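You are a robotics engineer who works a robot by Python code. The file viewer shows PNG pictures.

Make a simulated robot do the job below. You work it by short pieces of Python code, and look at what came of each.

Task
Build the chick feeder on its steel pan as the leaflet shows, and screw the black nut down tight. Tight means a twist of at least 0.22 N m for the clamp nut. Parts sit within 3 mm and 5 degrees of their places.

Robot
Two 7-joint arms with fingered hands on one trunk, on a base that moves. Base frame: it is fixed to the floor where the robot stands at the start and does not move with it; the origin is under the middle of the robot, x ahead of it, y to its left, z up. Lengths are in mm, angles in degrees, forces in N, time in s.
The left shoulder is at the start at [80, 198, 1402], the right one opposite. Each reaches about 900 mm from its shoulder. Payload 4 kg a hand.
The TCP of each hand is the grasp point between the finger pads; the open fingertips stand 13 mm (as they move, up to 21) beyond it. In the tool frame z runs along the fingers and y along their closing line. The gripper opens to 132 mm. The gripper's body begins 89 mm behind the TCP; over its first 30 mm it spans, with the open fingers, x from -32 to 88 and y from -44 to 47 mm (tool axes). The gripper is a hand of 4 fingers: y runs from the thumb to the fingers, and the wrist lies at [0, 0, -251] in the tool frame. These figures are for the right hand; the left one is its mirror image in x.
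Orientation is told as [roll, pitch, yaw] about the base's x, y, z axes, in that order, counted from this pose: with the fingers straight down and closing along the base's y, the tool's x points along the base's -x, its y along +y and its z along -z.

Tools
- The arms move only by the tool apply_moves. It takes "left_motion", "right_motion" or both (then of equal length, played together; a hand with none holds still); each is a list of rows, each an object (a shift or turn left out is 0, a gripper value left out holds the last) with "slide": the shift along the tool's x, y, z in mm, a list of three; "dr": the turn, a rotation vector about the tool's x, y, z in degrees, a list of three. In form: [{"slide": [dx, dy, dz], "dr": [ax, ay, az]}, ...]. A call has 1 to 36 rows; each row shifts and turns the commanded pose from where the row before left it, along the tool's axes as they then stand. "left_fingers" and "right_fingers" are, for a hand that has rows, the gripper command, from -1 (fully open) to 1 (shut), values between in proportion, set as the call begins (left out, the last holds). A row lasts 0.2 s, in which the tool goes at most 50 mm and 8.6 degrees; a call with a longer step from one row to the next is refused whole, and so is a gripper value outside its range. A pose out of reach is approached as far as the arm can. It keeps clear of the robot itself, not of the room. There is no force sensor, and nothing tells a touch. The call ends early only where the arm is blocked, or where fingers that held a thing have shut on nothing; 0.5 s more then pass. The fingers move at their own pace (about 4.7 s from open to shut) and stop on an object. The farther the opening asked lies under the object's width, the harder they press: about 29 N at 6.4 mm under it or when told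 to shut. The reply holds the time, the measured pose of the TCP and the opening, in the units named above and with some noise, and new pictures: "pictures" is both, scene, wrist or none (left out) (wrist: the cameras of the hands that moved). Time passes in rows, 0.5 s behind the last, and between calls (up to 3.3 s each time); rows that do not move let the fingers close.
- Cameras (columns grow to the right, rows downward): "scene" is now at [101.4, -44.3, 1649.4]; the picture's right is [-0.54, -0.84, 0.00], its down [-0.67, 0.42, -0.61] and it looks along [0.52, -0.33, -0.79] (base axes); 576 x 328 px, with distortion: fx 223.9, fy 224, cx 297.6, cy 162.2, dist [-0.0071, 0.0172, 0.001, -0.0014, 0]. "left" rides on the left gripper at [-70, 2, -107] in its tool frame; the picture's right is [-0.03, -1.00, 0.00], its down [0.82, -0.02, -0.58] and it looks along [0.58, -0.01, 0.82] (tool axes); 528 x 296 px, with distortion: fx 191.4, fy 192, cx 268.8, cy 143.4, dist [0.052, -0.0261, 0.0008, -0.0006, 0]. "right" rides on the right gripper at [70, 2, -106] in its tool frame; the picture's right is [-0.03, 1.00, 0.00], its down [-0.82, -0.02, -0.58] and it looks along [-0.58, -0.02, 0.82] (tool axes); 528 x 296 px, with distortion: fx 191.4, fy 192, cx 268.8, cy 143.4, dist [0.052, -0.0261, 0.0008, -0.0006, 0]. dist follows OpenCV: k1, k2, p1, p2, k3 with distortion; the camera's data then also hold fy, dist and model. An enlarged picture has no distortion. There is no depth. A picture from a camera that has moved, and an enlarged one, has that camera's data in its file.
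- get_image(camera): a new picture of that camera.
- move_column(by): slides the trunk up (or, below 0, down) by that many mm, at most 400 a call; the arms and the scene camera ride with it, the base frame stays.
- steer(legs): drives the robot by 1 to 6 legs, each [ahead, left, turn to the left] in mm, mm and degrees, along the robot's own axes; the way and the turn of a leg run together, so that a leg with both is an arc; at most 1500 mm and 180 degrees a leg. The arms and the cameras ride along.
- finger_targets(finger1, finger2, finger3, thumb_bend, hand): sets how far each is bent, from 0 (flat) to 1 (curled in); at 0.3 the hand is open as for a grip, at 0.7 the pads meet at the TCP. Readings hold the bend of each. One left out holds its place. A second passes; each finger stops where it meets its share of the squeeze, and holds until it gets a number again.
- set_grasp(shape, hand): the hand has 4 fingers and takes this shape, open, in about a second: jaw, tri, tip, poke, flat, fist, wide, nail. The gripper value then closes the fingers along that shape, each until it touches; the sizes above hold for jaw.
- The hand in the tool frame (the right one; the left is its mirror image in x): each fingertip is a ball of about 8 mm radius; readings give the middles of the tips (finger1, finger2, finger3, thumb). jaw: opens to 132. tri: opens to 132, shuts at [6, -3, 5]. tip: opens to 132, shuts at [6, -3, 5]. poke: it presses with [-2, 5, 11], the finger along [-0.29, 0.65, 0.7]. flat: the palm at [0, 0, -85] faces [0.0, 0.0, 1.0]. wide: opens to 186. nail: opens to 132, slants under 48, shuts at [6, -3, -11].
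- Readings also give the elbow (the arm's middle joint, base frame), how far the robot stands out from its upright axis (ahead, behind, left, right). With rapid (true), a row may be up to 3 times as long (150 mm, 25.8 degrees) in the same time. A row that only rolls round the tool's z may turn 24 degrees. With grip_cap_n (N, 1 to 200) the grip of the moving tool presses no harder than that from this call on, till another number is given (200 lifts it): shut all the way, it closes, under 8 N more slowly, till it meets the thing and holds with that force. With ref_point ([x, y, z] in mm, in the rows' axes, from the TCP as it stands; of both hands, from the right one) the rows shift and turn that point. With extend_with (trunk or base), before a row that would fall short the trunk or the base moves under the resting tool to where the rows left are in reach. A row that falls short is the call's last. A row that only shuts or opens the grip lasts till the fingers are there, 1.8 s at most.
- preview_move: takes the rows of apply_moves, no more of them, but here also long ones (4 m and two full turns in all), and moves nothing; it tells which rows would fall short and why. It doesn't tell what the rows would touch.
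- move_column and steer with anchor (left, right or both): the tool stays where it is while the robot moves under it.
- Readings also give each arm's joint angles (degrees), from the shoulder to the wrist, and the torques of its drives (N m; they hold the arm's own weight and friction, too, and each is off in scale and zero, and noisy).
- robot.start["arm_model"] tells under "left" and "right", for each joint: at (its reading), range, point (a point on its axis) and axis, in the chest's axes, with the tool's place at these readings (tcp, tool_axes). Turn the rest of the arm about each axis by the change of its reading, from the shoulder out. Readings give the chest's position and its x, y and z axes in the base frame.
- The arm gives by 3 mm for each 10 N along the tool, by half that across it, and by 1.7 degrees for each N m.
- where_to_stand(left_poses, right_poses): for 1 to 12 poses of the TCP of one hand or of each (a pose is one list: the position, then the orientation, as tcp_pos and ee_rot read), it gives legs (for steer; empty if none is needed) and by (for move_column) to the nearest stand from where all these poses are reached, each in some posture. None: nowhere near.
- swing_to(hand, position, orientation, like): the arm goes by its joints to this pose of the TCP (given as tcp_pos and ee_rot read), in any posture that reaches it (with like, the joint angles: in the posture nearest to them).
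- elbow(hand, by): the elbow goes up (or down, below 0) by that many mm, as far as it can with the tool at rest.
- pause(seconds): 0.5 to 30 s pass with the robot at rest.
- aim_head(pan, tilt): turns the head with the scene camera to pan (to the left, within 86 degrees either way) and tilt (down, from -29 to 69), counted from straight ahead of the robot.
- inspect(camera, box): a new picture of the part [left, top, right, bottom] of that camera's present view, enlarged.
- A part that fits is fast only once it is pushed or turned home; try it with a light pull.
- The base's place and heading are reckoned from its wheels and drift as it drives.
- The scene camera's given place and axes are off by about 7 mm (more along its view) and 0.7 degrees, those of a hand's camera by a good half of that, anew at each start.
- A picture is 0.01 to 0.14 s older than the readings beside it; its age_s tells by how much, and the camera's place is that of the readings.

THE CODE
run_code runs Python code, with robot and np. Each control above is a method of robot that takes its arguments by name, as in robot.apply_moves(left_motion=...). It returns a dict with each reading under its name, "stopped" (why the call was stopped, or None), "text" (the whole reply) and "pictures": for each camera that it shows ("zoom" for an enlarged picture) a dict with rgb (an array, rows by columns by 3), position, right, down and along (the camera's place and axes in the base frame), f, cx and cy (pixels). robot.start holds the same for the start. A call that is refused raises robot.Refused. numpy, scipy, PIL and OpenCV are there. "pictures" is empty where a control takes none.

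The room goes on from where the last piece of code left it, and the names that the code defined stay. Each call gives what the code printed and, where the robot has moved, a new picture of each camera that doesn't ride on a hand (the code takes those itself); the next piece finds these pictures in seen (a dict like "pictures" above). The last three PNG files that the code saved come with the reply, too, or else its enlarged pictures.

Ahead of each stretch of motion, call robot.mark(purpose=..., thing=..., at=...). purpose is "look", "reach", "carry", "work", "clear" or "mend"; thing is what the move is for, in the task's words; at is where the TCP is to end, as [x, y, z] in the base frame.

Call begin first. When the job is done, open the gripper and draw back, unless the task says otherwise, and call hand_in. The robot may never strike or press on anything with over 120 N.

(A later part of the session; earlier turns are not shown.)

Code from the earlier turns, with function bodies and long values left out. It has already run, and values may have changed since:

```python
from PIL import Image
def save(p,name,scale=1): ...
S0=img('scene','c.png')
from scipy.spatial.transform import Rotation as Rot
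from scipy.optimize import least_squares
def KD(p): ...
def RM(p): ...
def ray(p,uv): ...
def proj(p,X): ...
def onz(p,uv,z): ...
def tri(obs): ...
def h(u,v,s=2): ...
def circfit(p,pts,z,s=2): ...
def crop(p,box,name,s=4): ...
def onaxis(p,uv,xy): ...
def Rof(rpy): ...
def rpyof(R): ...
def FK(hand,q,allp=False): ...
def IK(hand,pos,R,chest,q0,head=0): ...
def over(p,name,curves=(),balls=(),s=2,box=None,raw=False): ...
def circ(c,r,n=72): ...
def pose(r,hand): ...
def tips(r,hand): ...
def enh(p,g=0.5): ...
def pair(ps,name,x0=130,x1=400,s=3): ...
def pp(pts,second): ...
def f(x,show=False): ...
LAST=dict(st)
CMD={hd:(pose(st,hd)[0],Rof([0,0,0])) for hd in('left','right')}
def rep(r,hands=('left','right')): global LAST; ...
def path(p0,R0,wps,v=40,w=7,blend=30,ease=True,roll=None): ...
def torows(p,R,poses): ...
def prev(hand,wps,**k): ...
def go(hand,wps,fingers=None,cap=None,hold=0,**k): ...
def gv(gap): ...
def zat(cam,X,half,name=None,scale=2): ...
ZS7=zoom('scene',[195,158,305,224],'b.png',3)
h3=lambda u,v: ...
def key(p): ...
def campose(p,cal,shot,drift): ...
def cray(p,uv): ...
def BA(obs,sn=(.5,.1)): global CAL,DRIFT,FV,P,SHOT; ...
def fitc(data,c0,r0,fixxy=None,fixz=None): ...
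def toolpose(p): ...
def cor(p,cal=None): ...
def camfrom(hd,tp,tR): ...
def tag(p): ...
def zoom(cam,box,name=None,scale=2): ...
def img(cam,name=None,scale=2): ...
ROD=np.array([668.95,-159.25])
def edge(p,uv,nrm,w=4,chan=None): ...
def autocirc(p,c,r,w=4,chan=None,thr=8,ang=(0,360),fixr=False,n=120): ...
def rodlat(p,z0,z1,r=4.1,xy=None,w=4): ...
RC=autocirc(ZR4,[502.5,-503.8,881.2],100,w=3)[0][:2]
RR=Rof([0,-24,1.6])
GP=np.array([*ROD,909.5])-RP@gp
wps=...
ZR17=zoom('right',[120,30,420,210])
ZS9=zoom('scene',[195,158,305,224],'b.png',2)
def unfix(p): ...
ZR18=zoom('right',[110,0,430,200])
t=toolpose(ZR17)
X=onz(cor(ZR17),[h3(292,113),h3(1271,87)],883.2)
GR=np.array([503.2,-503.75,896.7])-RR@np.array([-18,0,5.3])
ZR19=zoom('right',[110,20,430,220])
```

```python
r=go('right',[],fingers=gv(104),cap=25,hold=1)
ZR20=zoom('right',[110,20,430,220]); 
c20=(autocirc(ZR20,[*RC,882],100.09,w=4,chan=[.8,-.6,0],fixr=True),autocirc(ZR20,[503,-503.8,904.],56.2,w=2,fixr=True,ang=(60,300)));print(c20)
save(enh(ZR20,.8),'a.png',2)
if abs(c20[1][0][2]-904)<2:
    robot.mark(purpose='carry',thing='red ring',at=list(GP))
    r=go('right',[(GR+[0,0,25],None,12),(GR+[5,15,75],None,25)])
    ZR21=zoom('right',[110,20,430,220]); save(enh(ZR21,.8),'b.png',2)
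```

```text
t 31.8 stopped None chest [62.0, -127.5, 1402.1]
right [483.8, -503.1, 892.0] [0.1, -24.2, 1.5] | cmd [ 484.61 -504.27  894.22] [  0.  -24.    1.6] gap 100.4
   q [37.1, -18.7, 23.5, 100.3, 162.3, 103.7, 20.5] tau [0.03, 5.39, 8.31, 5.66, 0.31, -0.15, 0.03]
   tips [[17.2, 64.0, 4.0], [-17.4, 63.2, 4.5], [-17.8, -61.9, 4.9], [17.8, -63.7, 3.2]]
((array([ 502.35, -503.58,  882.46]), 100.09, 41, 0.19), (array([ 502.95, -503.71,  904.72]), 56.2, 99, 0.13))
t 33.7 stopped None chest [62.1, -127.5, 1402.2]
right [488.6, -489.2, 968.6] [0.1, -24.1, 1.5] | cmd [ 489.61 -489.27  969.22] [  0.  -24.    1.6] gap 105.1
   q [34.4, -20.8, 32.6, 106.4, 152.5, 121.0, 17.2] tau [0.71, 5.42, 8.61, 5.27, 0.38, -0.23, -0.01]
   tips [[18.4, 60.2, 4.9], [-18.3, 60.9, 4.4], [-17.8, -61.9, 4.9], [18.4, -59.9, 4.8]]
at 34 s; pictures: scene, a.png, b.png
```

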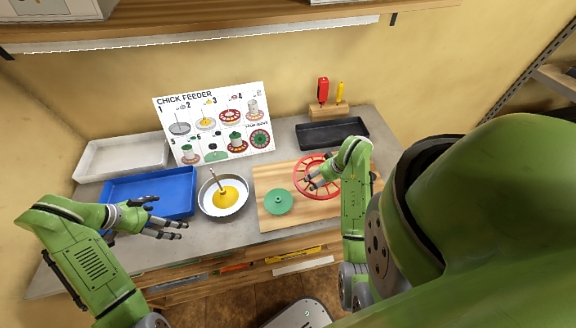

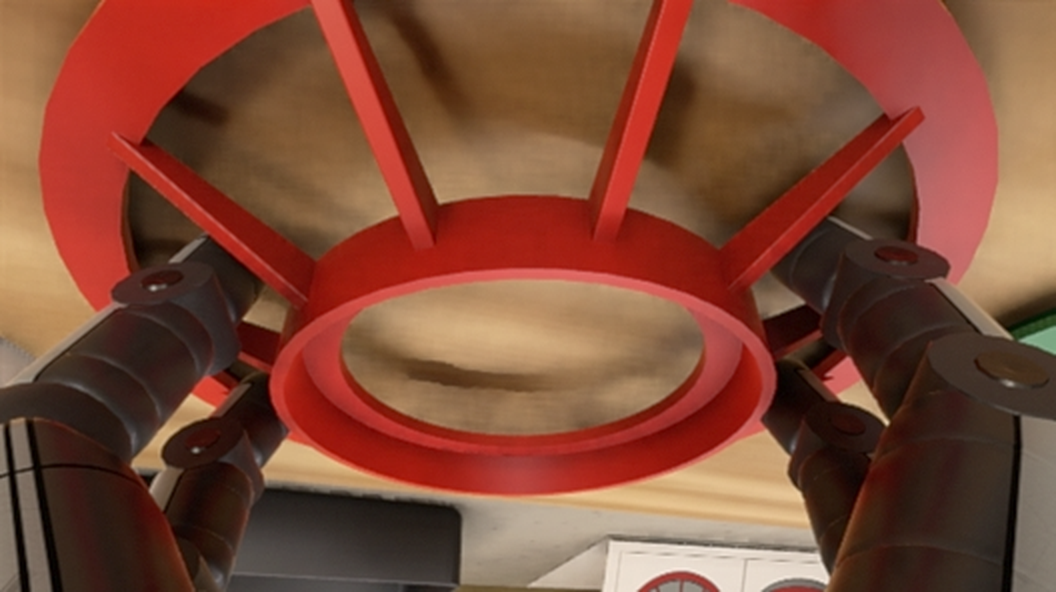

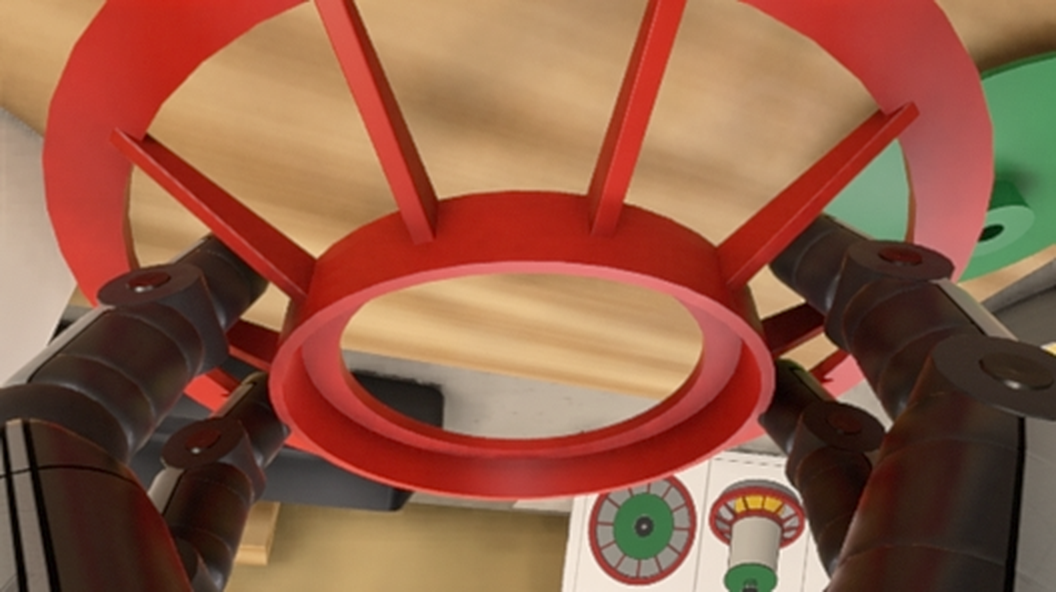

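```python
def body(ps,c,circs,tilt=(0,0),w=4,fixtilt=False,iters=3,name=None):
    # circs: (dz, r, ang range, chan); rigid body of revolution with origin c
    x=np.r_[c,tilt].astype(float)
    def Rx(x): return Rot.from_rotvec(np.radians([x[3],x[4],0])).as_matrix()
    for it in range(iters):
        D=[]
        for p in ps:
            q=cor(p)
            for dz,r,ang,chan in circs:
                t=np.radians(np.linspace(*ang,100,endpoint=False)); U=np.c_[np.cos(t),np.sin(t),0*t]; W=lambda A:x[:3]+(A+[0,0,dz])@Rx(x).T
                uv=proj(q,W(r*U)); tg=proj(q,W(r*U+.1*np.c_[-U[:,1],U[:,0],0*t]))-uv; N=np.c_[tg[:,1],-tg[:,0]]; N/=np.linalg.norm(N,axis=1)[:,None]
                N*=np.sign(((proj(q,W((r+.1)*U))-uv)*N).sum(1))[:,None]
                E=[edge(p,a,b,w if it==0 else min(w,2.5),chan) for a,b in zip(uv,N)]; pts=[e for e,g in E if e is not None and g>5]
                if len(pts)>2: D.append((*ray(q,pts),dz,r))
        def f(x):
            res=[]; R=Rx(x)
            for o,d,dz,r in D:
                o2=R.T@(o-x[:3]); d2=d@R; X=o2+d2*((dz-o2[2])/d2[:,2])[:,None]; rr=np.linalg.norm(X[:,:2],axis=1); u=np.c_[X[:,:2]/rr[:,None],0*rr]
                n=np.cross(np.c_[-u[:,1],u[:,0],0*rr],d2); n/=np.linalg.norm(n,axis=1)[:,None]
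                res.append((rr-r)*np.abs((n*u).sum(1)))
            return np.concatenate(res)
        g=(lambda y:f(np.r_[y,tilt])) if fixtilt else f
        s=least_squares(g,x[:3] if fixtilt else x,loss='soft_l1',f_scale=.3); s=least_squares(g,s.x,loss='cauchy',f_scale=.2); x[:len(s.x)]=s.x
    good=np.abs(s.fun)<.5
    if name: over(enh(ps[0],.8),name,[x[:3]+circ([0,0,dz],r)@Rx(x).T for dz,r,_,_ in circs],s=2)
    return x,int(good.sum()),len(good),round(float(s.fun[good].std()),2)
RING=[(0,100.09,(0,360),[.8,-.6,0]),(22.3,56.2,(0,360),None)]
R7=img('right')
print(body([ZR19],[503,-503.8,882],RING)); print(body([ZR20],[503,-503.8,882],RING)); print(body([ZR21],[508,-488.8,957],RING,name='a.png'))
ZS11=zoom('scene',[288,150,352,205],'b.png'); print(body([unfix(ZS11)],[508,-488.8,956],RING))
```

```text
(array([ 502.6 , -504.  ,  881.23,   -0.02,    0.58]), 110, 133, 0.16)
(array([ 502.41, -503.67,  882.13,    0.06,    0.69]), 114, 135, 0.15)
(array([ 507.78, -488.83,  957.47,    0.07,   -0.94]), 106, 138, 0.15)
(array([ 508.25, -489.75,  955.95,    0.11,   -1.39]), 108, 135, 0.15)
at 34 s; pictures: a.png, b.png
```

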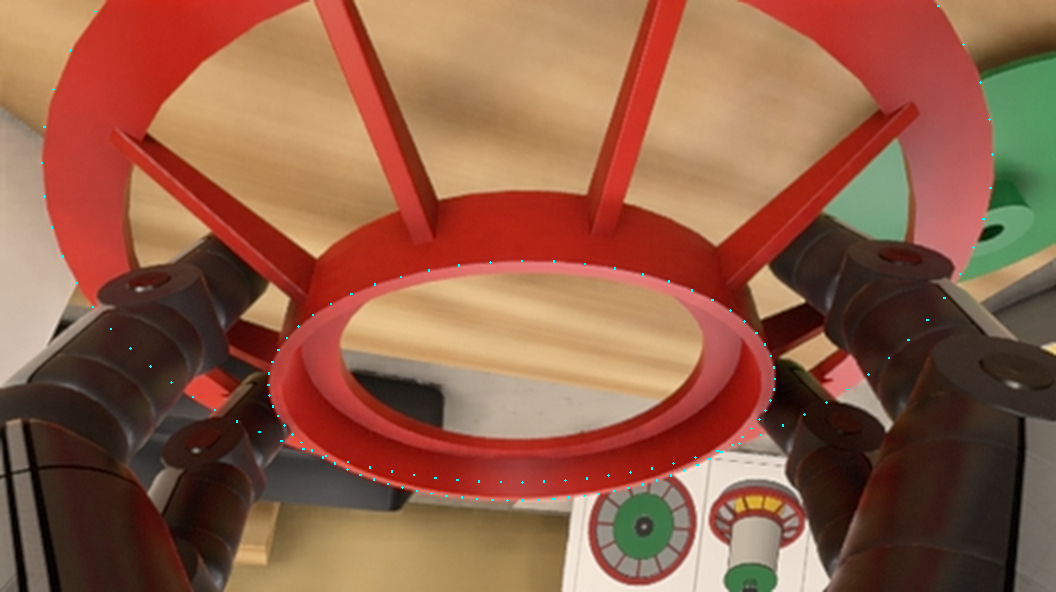

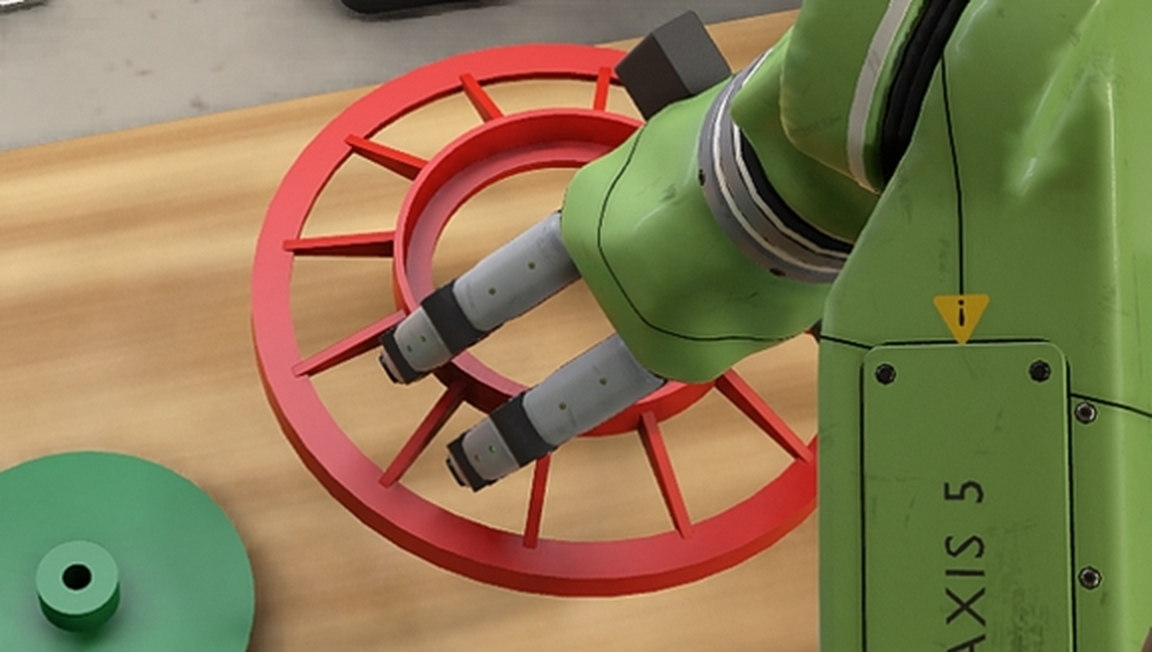

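```python
ring_t=RR.T@(np.array([507.9,-488.85,957.4])-CMD['right'][0]); print(ring_t)
RP=Rof([0,-22.7,25.5])
at=lambda c,R:np.array(c,float)-R@ring_t
wps=[(at([560,-370,1082],Rof([0,-23.3,11])),Rof([0,-23.3,11]),32),(at([ROD[0]-6,ROD[1]-3,1086],RP),RP,32),(at([ROD[0]-5,ROD[1]-2,960],RP),RP,28),(at([*ROD,916],RP),RP,14)]
r=go('right',wps)
ZR22=zoom('right',[110,20,430,220]); print(body([ZR22],[*ROD,916],RING))
R8=img('right','a.png')
ZL14=zoom('left',[180,65,350,175],'b.png',3)
ZL15=zoom('left',[225,190,305,245]); save(enh(ZL15,.55),'c.png',1)
```

```text
[-11.91  -0.09  18.24]
t 38.8 stopped None chest [61.9, -127.2, 1400.3]
right [654.9, -167.4, 928.0] [0.3, -22.7, 25.3] | cmd [ 652.64 -166.93  928.23] [ -0.  -22.7  25.5] gap 104.5
   q [-14.9, 9.3, 18.7, 79.3, 152.2, 102.4, 48.3] tau [0.74, 11.6, 10.72, 6.15, 0.11, -0.4, 0.02]
   tips [[18.4, 60.2, 4.9], [-18.3, 60.9, 4.4], [-18.4, -61.0, 5.6], [18.4, -59.9, 4.8]]
(array([ 668.88, -159.32,  916.13,   -0.1 ,    0.31]), 107, 134, 0.11)
at 39 s; pictures: scene, a.png, b.png, c.png
```

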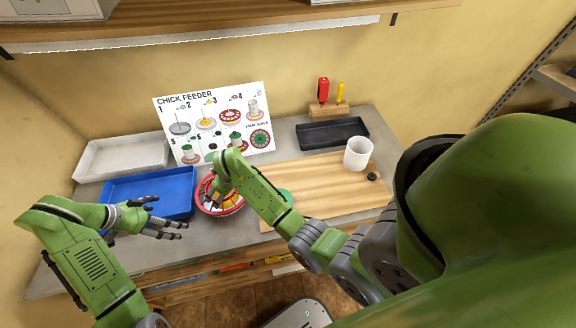

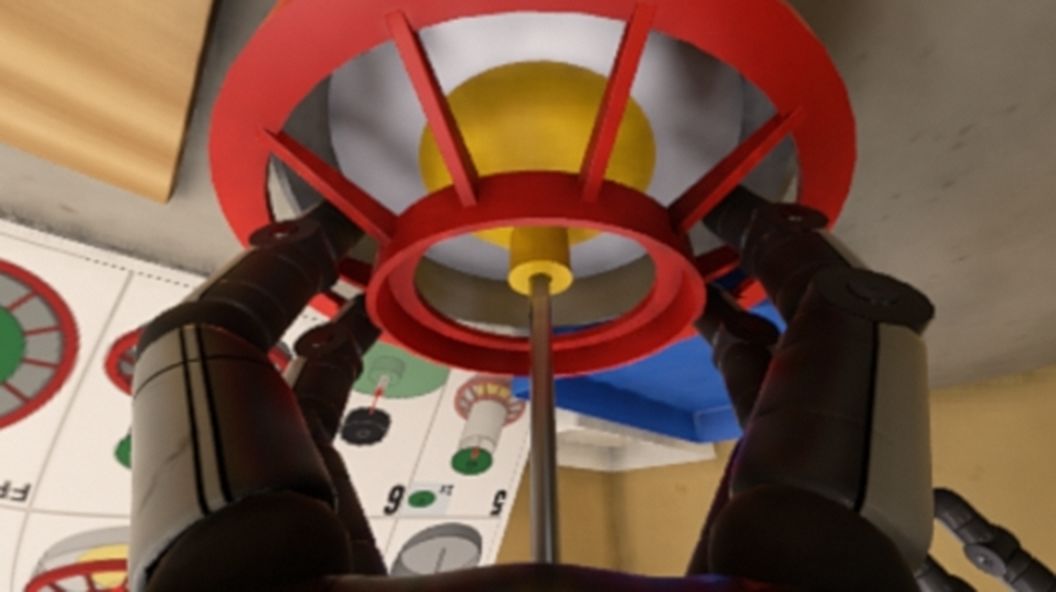

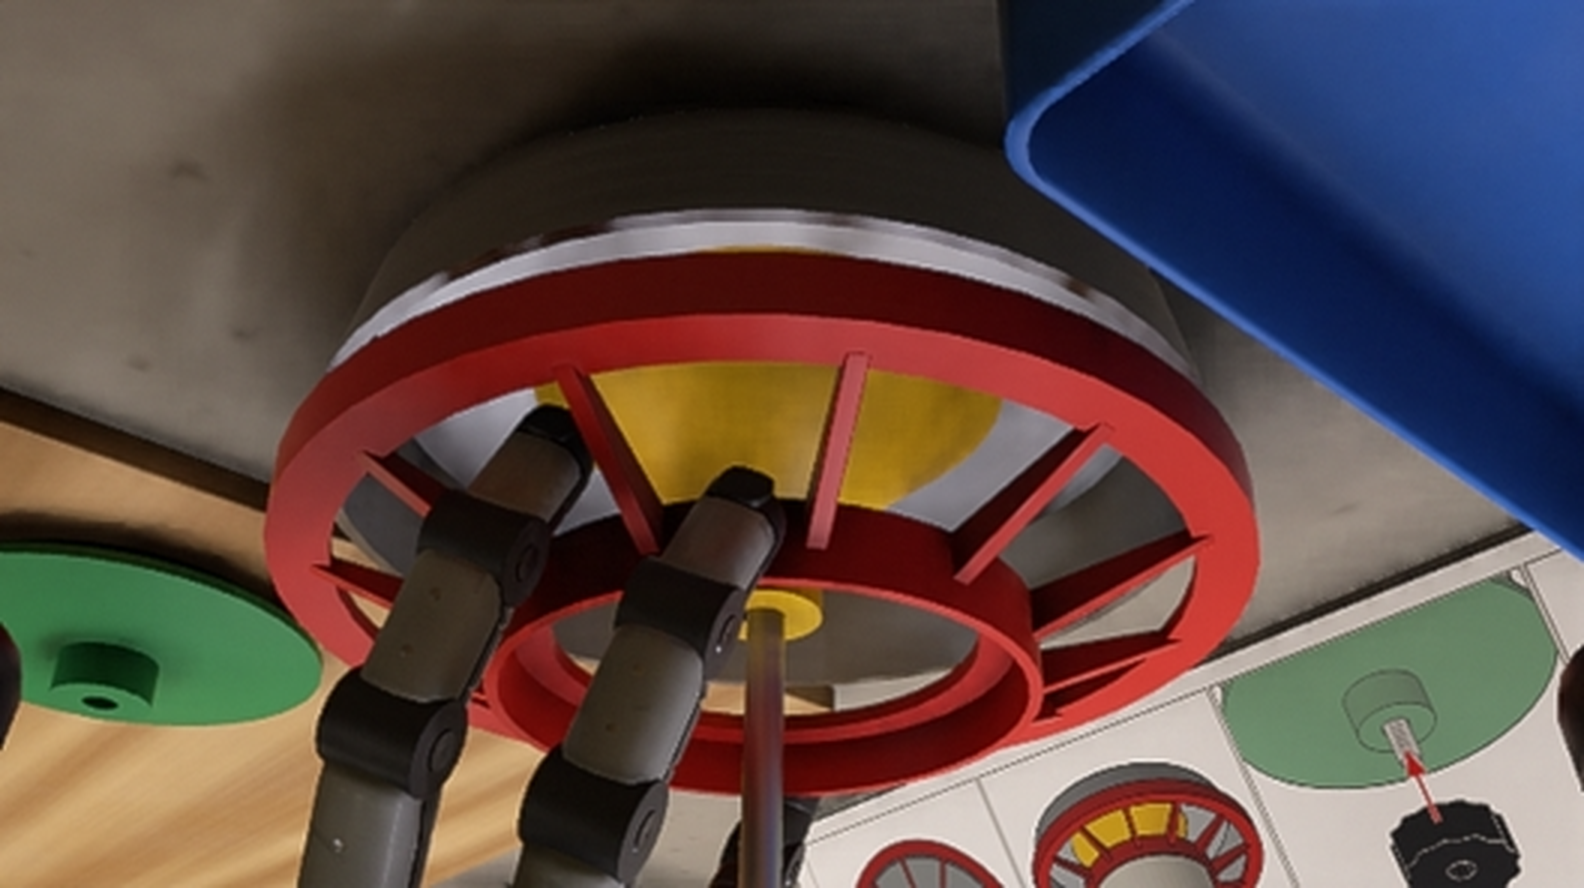

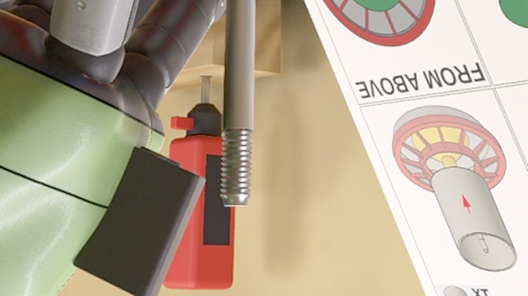

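```python
ZR23=zoom('right',[220,110,320,260])
latR,o=rodlat(ZR23,925,985,w=8); rR=np.polyval(np.polyfit(o[:,0],o[:,1],1),916); print(latR,o[::3].T,rR)
print(autocirc(ZR23,[*ROD,918.7],12.12,w=8,fixr=True))
b=body([ZR22],[*ROD,916],RING)[0]; dR=rR-(b[:2]-ROD)@latR
latL,o=rodlat(ZL14,922,965,w=3); rL=np.median(o[:,1]); print(latL,o[::3].T)
b=body([ZL14],[*ROD,916],[(0,100.09,(-30,250),[.8,-.6,0]),(22.3,56.2,(0,360),None)],name='a.png',fixtilt=True); print(b); dL=rL-(b[0][:2]-ROD)@latL
d=np.linalg.solve(np.array([latR,latL]),[dR,dL]); print(dR,dL,d)
```

```text
[-0.41  0.91] [[925.   934.47 943.95 953.42 962.89 972.37 981.84]
 [  1.39   1.35   0.91   1.32   1.42   1.66   0.86]
 [  7.93   8.18   7.43   8.29   8.21   7.64   9.26]] 1.5879506772758294
(array([ 667.91, -157.91,  919.14]), 12.12, 108, 0.06)
[0.95 0.32] [[922.   928.79 935.58 942.37 949.16 955.95 962.74]
 [  0.47   0.81   1.09   1.37   1.12   1.2    1.15]
 [  9.04   6.78   7.59   8.12   7.95   8.14   8.66]]
(array([ 671.75, -163.27,  913.88,    0.  ,    0.  ]), 120, 184, 0.25)
1.6197266558812322 -0.2217787659012529 [-0.73  1.45]
at 39 s; pictures: a.png
```

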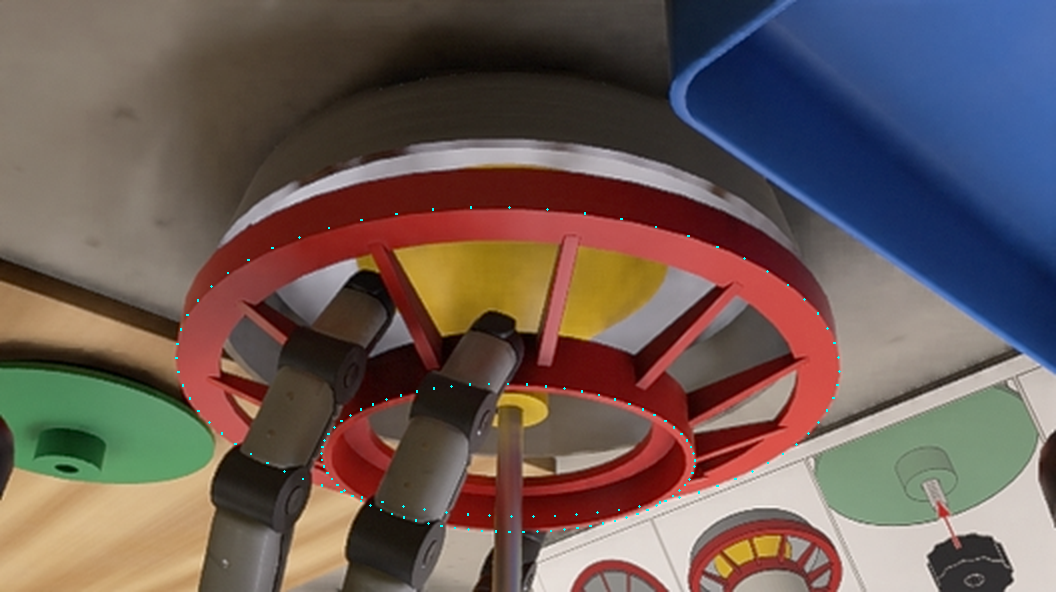

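```python
c=ROD+[-0.8,1.3]
r=go('right',[(at([*c,909],RP),None,5),(at([*c,895.5],RP),None,4)])
ZR24=zoom('right',[110,20,430,220]); print(body([ZR24],[*c,895.5],RING,name='a.png'))
ZR25=zoom('right',[220,110,320,260]); print(autocirc(ZR25,[*c,919],12.12,w=8,fixr=True))
ZL16=zoom('left',[180,65,350,175],'b.png',2)
print(body([ZL16],[671,-162,893.5],[(0,100.09,(-30,250),[.8,-.6,0]),(22.3,56.2,(0,360),None)]),body([ZL14],[671,-162,914],[(0,100.09,(-30,250),[.8,-.6,0]),(22.3,56.2,(0,360),None)]))
```

```text
t 40.5 stopped None chest [61.8, -127.4, 1400.3]
right [653.5, -164.3, 907.8] [0.2, -22.8, 25.3] | cmd [ 651.84 -165.63  907.73] [ -0.  -22.7  25.5] gap 104.4
   q [-15.4, 9.6, 16.7, 77.8, 153.9, 98.1, 50.5] tau [-0.55, 10.49, 9.54, 5.86, 0.35, -0.13, 0.17]
   tips [[18.4, 60.2, 4.9], [-18.4, 60.0, 4.6], [-18.4, -61.0, 5.6], [18.4, -59.9, 4.8]]
(array([ 668.14, -158.1 ,  895.86,   -0.06,    0.02]), 115, 134, 0.12)
(array([ 667.63, -158.99,  917.96]), 12.12, 107, 0.06)
(array([ 670.96, -160.4 ,  895.01,    0.16,    0.09]), 141, 172, 0.15) (array([ 671.44, -162.62,  914.08,    0.28,    0.5 ]), 155, 184, 0.19)
at 40 s; pictures: scene, a.png, b.png
```

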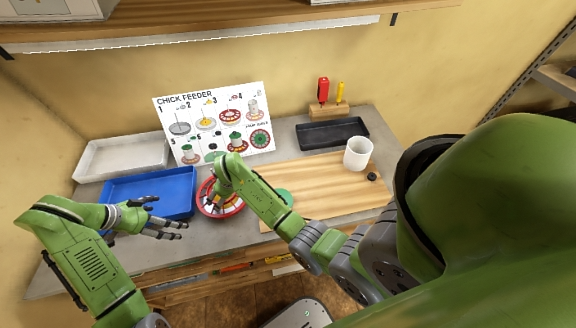

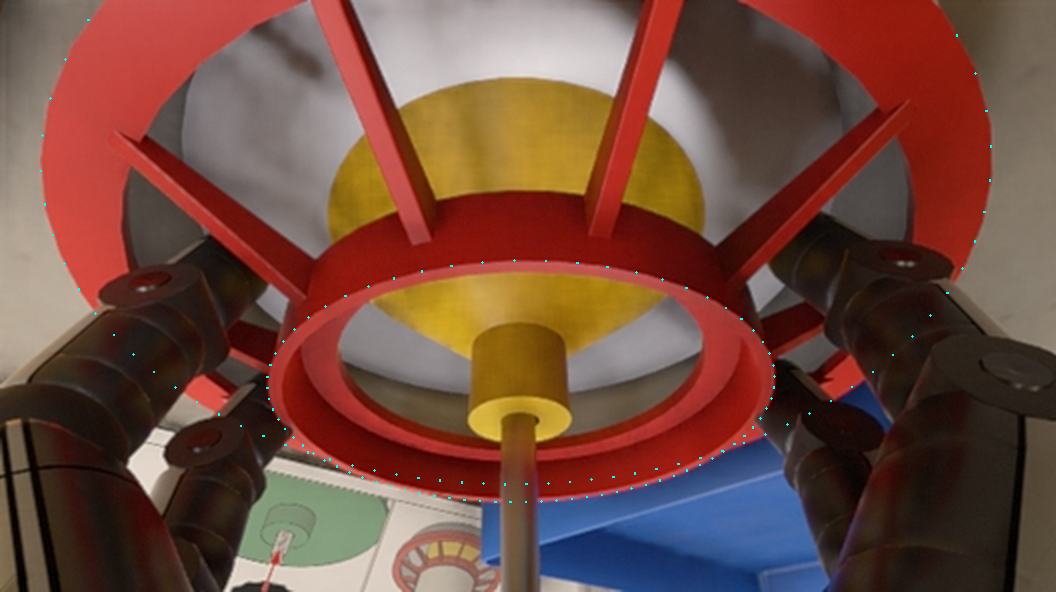

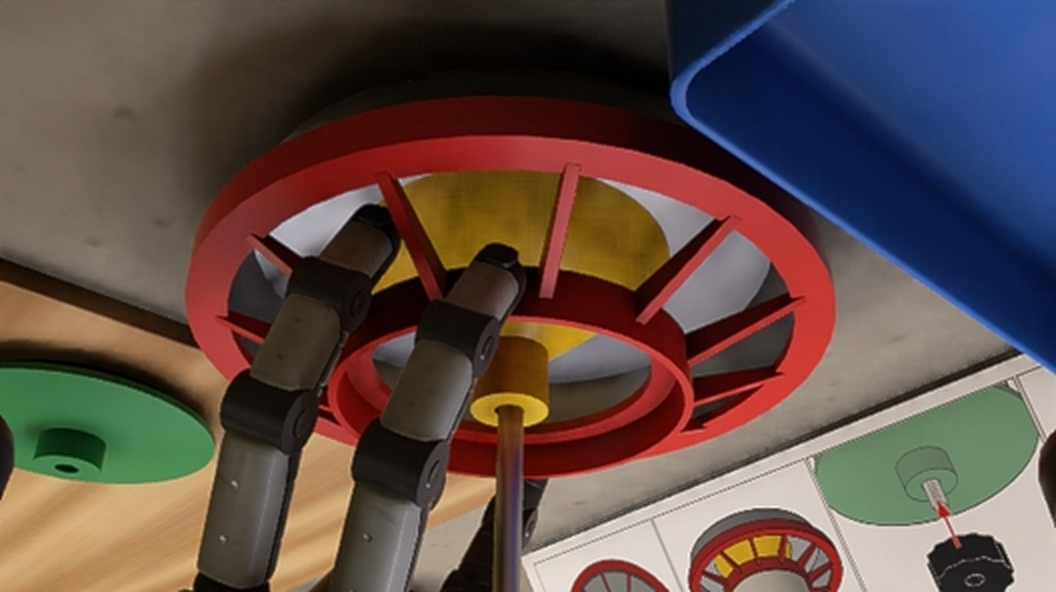

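```python
ZS12=zoom('scene',[328,128,392,188]); 
tb=body([unfix(ZS12)],[525.5,-700,980],[(0,51.2,(-150,40),None)],fixtilt=True,w=3,name='a.png'); print(tb, autocirc(unfix(ZS12),[525.5,-700,980],51.2,w=2,ang=(-160,50)))
TU=np.array([525.6,-700.])
RT=Rof([0,0,-25]); RT2=Rof([0,0,19])
p0=CMD['right'][0]
wps=[(p0-RP[:,2]*50,None,18),(np.array([570,-330,1015.]),Rof([0,-15,11]),42),(np.array([531,-670,1030.]),Rof([0,-1,-23]),45),(np.array([*TU,1005.]),RT,20)]
t=robot.preview_move(right_motion=torows(*CMD['right'],[(wps[0][0],RP)]+[(w[0],w[1]) for w in wps[1:]]+[(np.array([*TU,960.]),RT),(np.array([*TU,1000.]),RT),(np.array([610,-350,1160.]),Rof([0,0,5])),(np.array([*ROD,1160.]),RT2),(np.array([*ROD,995.]),RT2)]))['text']; print(t)
if 'fall short' not in t:
    robot.mark(purpose='clear',thing='red ring',at=list(wps[0][0]))
    r=go('right',[],fingers=gv(122),hold=1)
    robot.mark(purpose='reach',thing='white tube',at=[*TU,962])
    r=go('right',wps)
    R9=img('right','b.png')
    ZS13=zoom('scene',[190,160,260,226]); print(body([unfix(ZS13)],[*ROD,895.5],RING,name='c.png'),rodlat(unfix(ZS13),960,1020)[1][::4].T,autocirc(unfix(ZS13),[*ROD,918.7],12.1,w=3))
```

```text
(array([ 526.09, -700.41,  978.86,    0.  ,    0.  ]), 100, 100, 0.08) (array([ 525.43, -699.5 ,  980.  ]), 51.13, 119, 0.11)
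every row is in reach
right fingertips at the last pose, as now bent (base frame): [[634.0, -108.0, 990.0], [668.0, -96.0, 990.0], [707.0, -211.0, 990.0], [673.0, -222.0, 990.0]]
t 41.8 stopped None chest [61.5, -127.5, 1400.2]
right [653.3, -164.0, 907.9] [0.0, -22.9, 25.2] | cmd [ 651.84 -165.63  907.73] [ -0.  -22.7  25.5] gap 119.0
   q [-15.5, 9.5, 16.7, 78.0, 153.9, 97.8, 50.8] tau [-0.39, 11.43, 9.05, 5.0, 0.49, -0.17, 0.0]
   tips [[17.4, 69.2, 6.0], [-17.6, 61.6, 6.6], [-18.2, -63.1, 7.3], [17.6, -69.2, 5.6]]
t 46.6 stopped None chest [63.3, -129.3, 1401.5]
right [524.0, -699.7, 1002.7] [0.2, -0.1, -25.4] | cmd [ 525.6 -700.  1005. ] [  0.   0. -25.] gap 120.7
   q [44.7, 26.7, 28.7, 54.6, 125.1, 141.7, 15.8] tau [0.26, 15.51, 11.65, 5.47, -0.03, -0.04, 0.04]
   tips [[17.4, 69.2, 6.0], [-17.6, 69.3, 4.3], [-17.9, -69.2, 5.6], [17.6, -69.2, 5.6]]
(array([ 669.8 , -157.45,  895.61,    0.07,    0.05]), 189, 197, 0.13) [[ 960.    972.63  985.26  997.89 1010.53]
 [   0.79    0.9     0.86   -0.07    0.92]
 [   7.85    8.09    7.84    6.36    7.67]] (array([ 668.74, -158.34,  918.7 ]), 12.1, 97, 0.11)
at 47 s; pictures: scene, a.png, b.png, c.png
```

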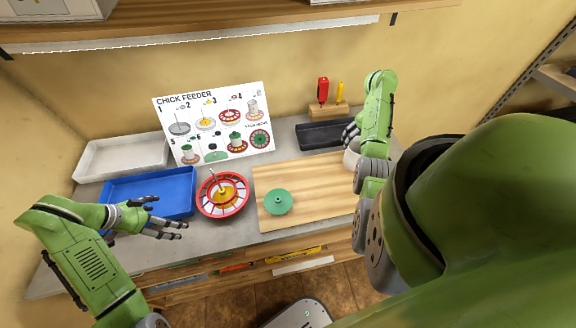

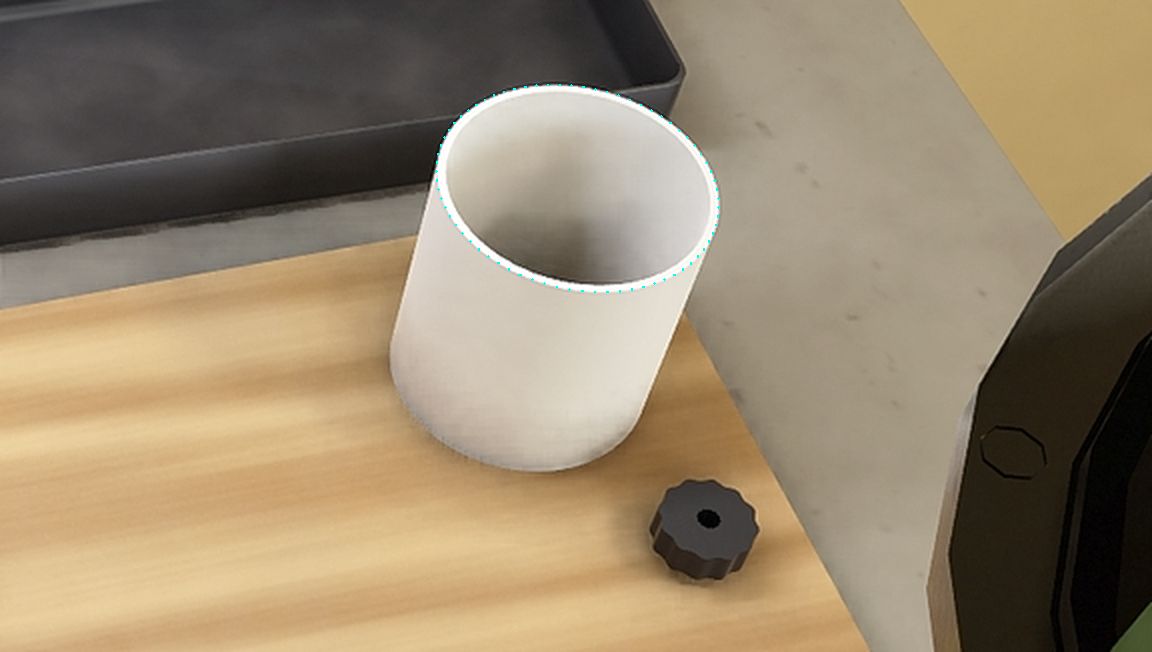

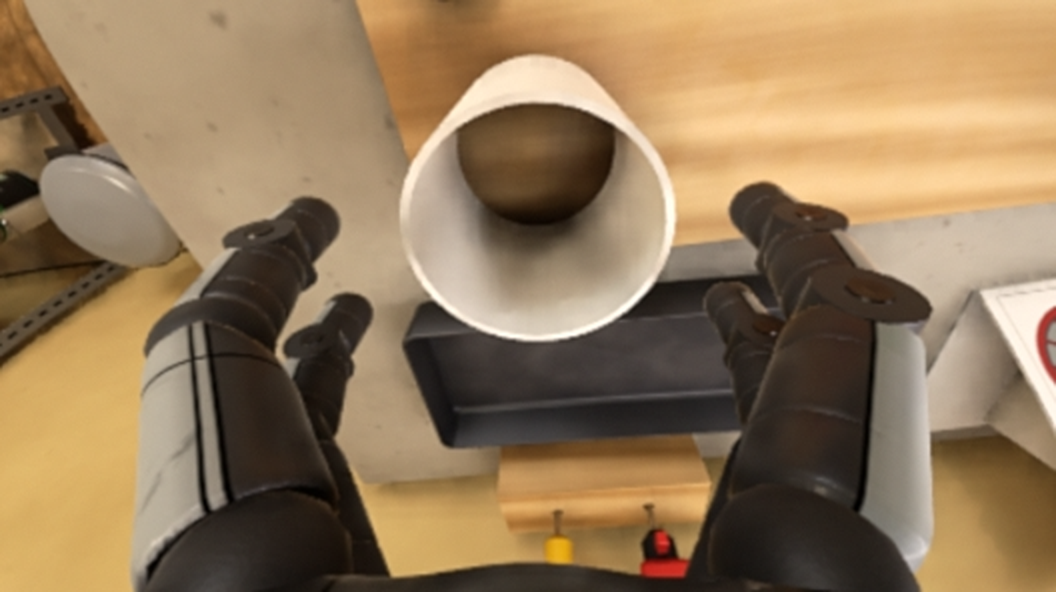

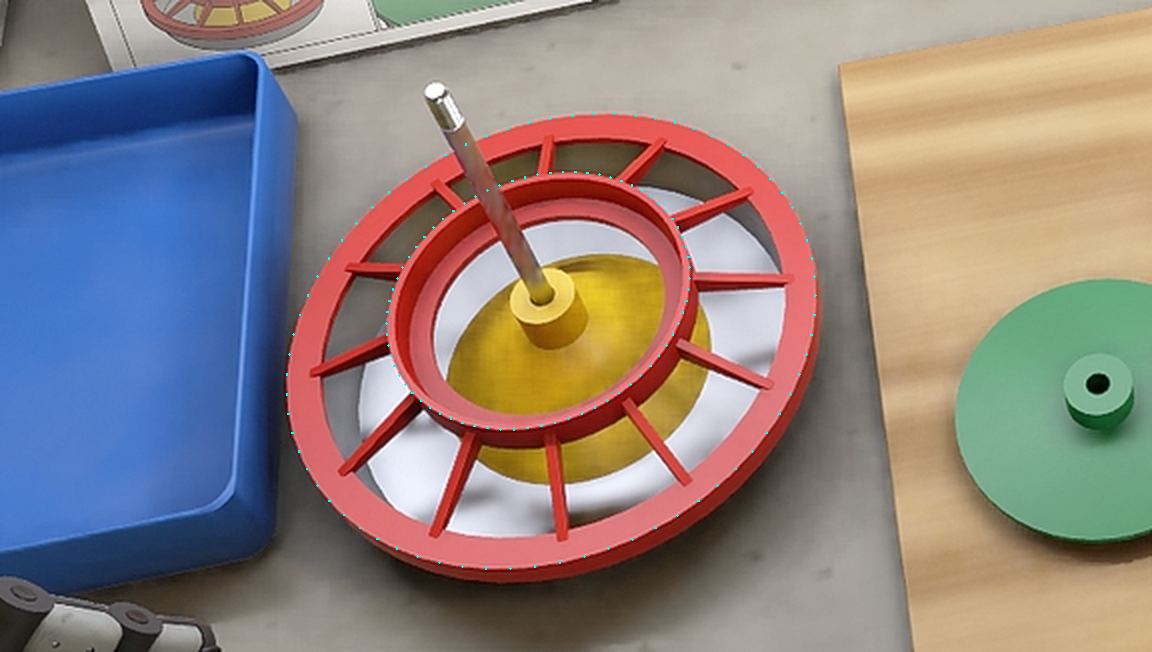

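```python
ZR26=zoom('right',[170,20,370,200])
WH=[.4,.5,.8]
tb=body([ZR26],[525.6,-698,981],[(0,51.15,(-140,90),WH),(-111.8,51.15,(120,190),WH)],fixtilt=True,w=7,name='a.png'); print(tb)
tb1=body([ZR26],tb[0][:3],[(0,51.15,(-140,90),WH)],fixtilt=True,w=3); print(tb1, autocirc(ZR26,tb1[0][:3],48.3,w=2,chan=-np.array(WH)))
if np.linalg.norm(tb1[0][:3]-[*TU,980])<6:
    GT=np.array([*tb1[0][:2],tb1[0][2]-15])
    r=go('right',[(GT,None,14)])
    r=go('right',[],fingers=gv(88),cap=20,hold=2)
    ZR27=zoom('right',[150,20,390,240])
    tb2=body([ZR27],tb1[0][:3],[(0,51.15,(-140,90),WH),(-111.8,51.15,(120,190),WH)],fixtilt=True,w=5,name='b.png'); print(tb2)
```

```text
(array([ 526.36, -699.51,  981.78,    0.  ,    0.  ]), 196, 196, 0.15)
(array([ 526.69, -699.51,  981.5 ,    0.  ,    0.  ]), 96, 97, 0.08) (array([ 526.68, -699.49,  981.5 ]), 47.91, 116, 0.11)
t 48.1 stopped None chest [63.3, -129.3, 1401.5]
right [526.0, -699.5, 963.3] [0.2, -0.1, -25.4] | cmd [ 526.69 -699.51  966.5 ] [  0.   0. -25.] gap 120.7
   q [44.5, 28.1, 22.0, 55.1, 131.5, 132.8, 22.3] tau [-0.15, 15.32, 11.51, 5.3, 0.09, -0.09, 0.11]
   tips [[17.4, 69.2, 6.0], [-17.6, 69.3, 4.3], [-17.9, -69.2, 5.6], [17.6, -69.2, 5.6]]
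t 49.8 stopped None chest [63.3, -129.1, 1401.5]
right [526.3, -698.8, 965.6] [0.2, -0.1, -25.4] | cmd [ 526.69 -699.51  966.5 ] [  0.   0. -25.] gap 90.9
   q [44.5, 28.0, 22.0, 55.2, 131.5, 132.8, 22.4] tau [0.58, 15.28, 10.96, 5.14, -0.06, -0.02, 0.0]
   tips [[18.0, 52.2, 6.1], [-17.3, 50.9, 6.3], [-17.9, -53.3, 4.4], [19.1, -55.1, 6.4]]
(array([ 525.24, -700.2 ,  980.98,    0.  ,    0.  ]), 189, 191, 0.11)
at 50 s; pictures: scene, a.png, b.png
```

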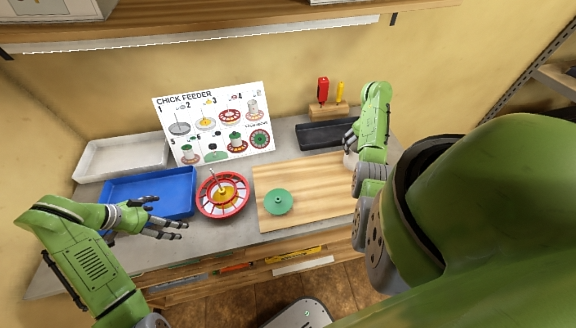

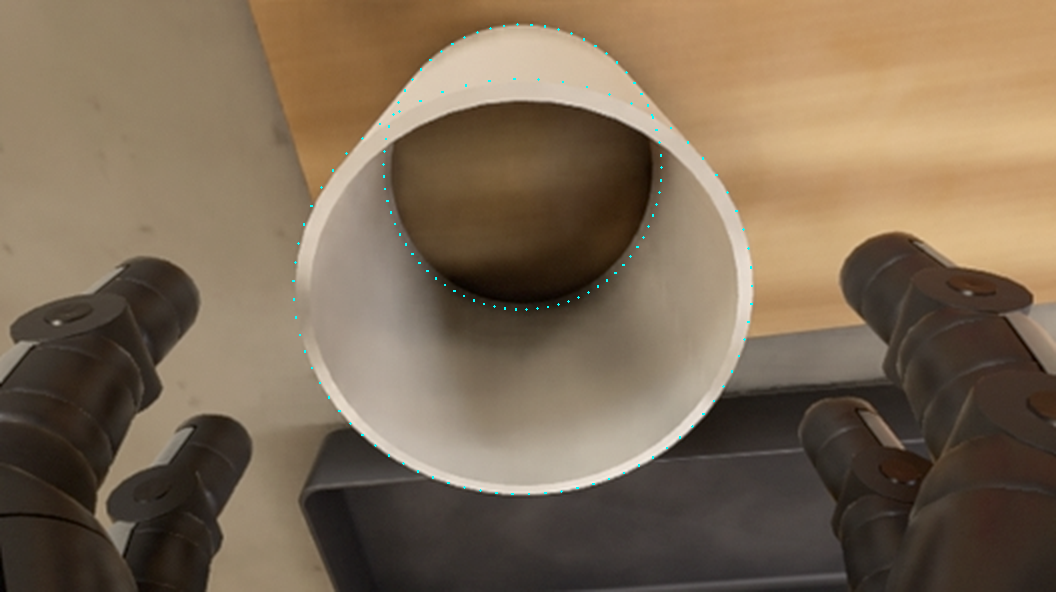

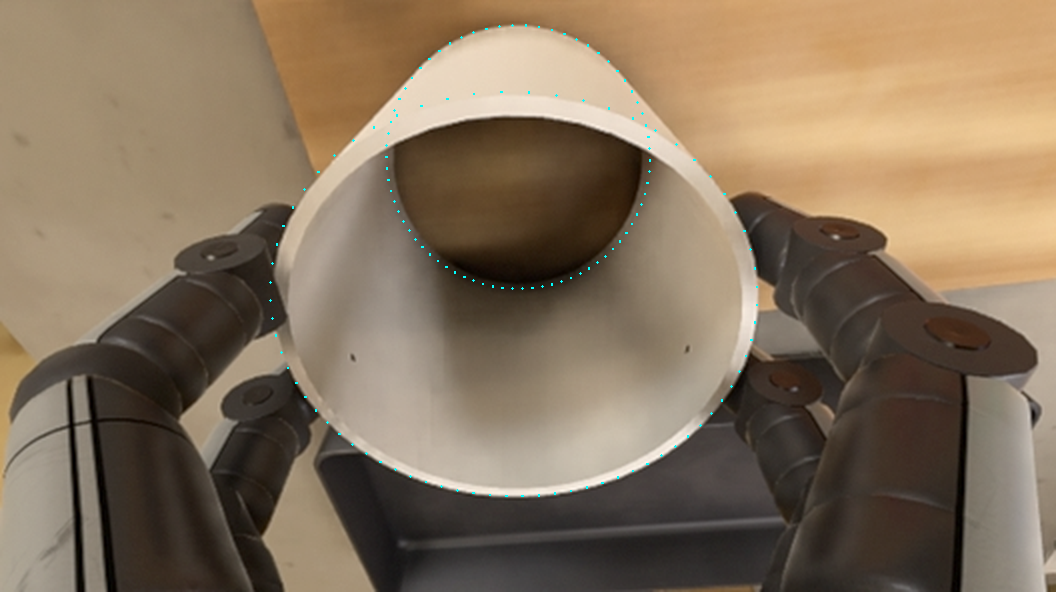

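```python
S1=unfix(img('scene'))
im=np.concatenate([np.asarray(S0['rgb'])[:90],np.asarray(S1['rgb'])[:90]],0); Image.fromarray(im).resize((576*3,180*3),Image.LANCZOS).save('a.png')
```

```text
at 50 s; pictures: a.png
```

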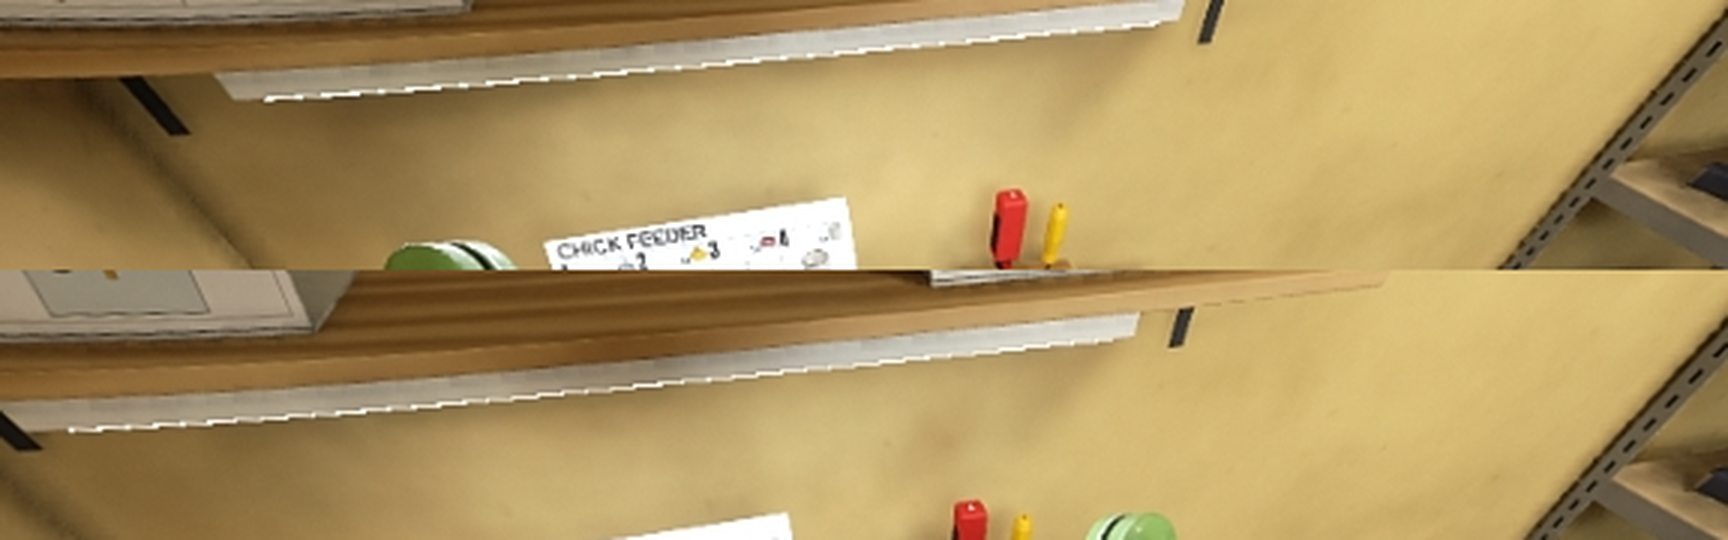

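```python
nn=np.array([.943,-.334,0]); LP=[]
for a_,b_ in (((265,100),(69,430)),((1178,19),(1136,337)),((470,12),(313,332))):
    X,e=tri([(cor(S0),h3(*a_)),(cor(S1),h3(b_[0],b_[1]-270))]); print(X,e,X@nn); LP.append(X@nn)
print('rod',np.r_[ROD,0]@nn)
tube_t=RT.T@(tb2[0][:3]-CMD['right'][0]); print(tube_t)
att=lambda c,R:np.array(c,float)-R@tube_t
HC=ROD+[0.2,0.9]
Rm=Rof([0,0,5])
wps=[(GT+[0,0,30],None,15),(att([612,-345,1180],Rm),Rm,38),(att([*HC,1181],RT2),RT2,30),(att([*HC,1075],RT2),RT2,25),(att([*HC,1039],RT2),RT2,12)]
ps=path(*CMD['right'],wps); print(len(ps),np.array([p+R@tube_t for p,R in ps])[12:26])
prev('right',wps)
```

```text
[ 936.47   82.68 1376.45] [0.2, 0.2] 855.4817414605401
[ 637.85 -754.7  1378.69] [1.8, 1.8] 853.5581786371093
[ 891.05 -102.4  1427.42] [0.4, 0.4] 874.4568120075883
rod 684.0093499999999
[  1.02  -1.24 -14.47]
29 [[ 604.65 -375.11 1165.61]
 [ 612.83 -343.8  1176.48]
 [ 621.28 -314.68 1180.16]
 [ 629.87 -286.64 1180.31]
 [ 638.45 -258.6  1180.46]
 [ 647.04 -230.56 1180.61]
 [ 655.63 -202.51 1180.76]
 [ 663.72 -176.09 1179.49]
 [ 668.31 -161.09 1168.2 ]
 [ 669.15 -158.35 1146.15]
 [ 669.15 -158.35 1121.7 ]
 [ 669.15 -158.35 1097.32]
 [ 669.15 -158.35 1076.8 ]
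 [ 669.15 -158.35 1062.21]]
29 every row is in reach
right fingertips at the last pose, as now bent (base frame): [[638.0, -114.0, 1019.0], [673.0, -103.0, 1019.0], [706.0, -202.0, 1020.0], [672.0, -215.0, 1019.0]]
at 50 s; pictures: scene
```

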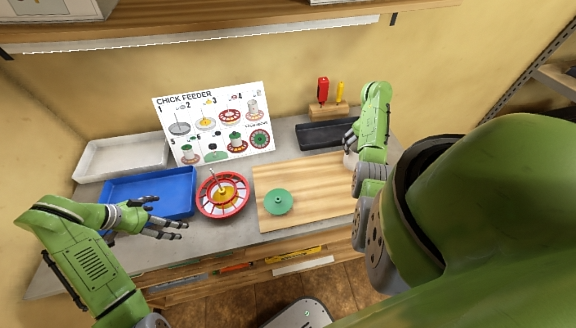

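```python
robot.mark(purpose='carry',thing='white tube',at=list(att([*HC,1018],RT2)))
r=go('right',wps)
ZR28=zoom('right',[150,20,390,240])
TUBE=lambda y:[(0,51.15,(y-115,y+115),WH),(-111.8,51.15,(y+145,y+215),[0,.7,.7])]
tb3=body([ZR28],[*HC,1039],TUBE(19),w=4,name='a.png'); print(tb3)
ZL17=zoom('left',[170,85,360,240],'b.png',3)
```

```text
t 56.8 stopped None chest [63.0, -127.0, 1403.0]
right [672.8, -156.2, 1024.9] [0.0, -0.3, 18.6] | cmd [ 669.71 -156.84 1024.53] [ 0.  0. 19.] gap 91.3
   q [-17.4, 28.0, 42.9, 34.2, 131.5, 132.2, 40.5] tau [0.56, 17.12, 12.34, 5.61, 0.02, -0.06, 0.04]
   tips [[18.0, 52.2, 6.1], [-17.3, 50.9, 6.3], [-18.2, -53.0, 6.0], [18.0, -54.9, 5.7]]
(array([ 669.48, -157.99, 1038.63,   -0.27,    0.1 ]), 191, 194, 0.07)
at 57 s; pictures: scene, a.png, b.png
```

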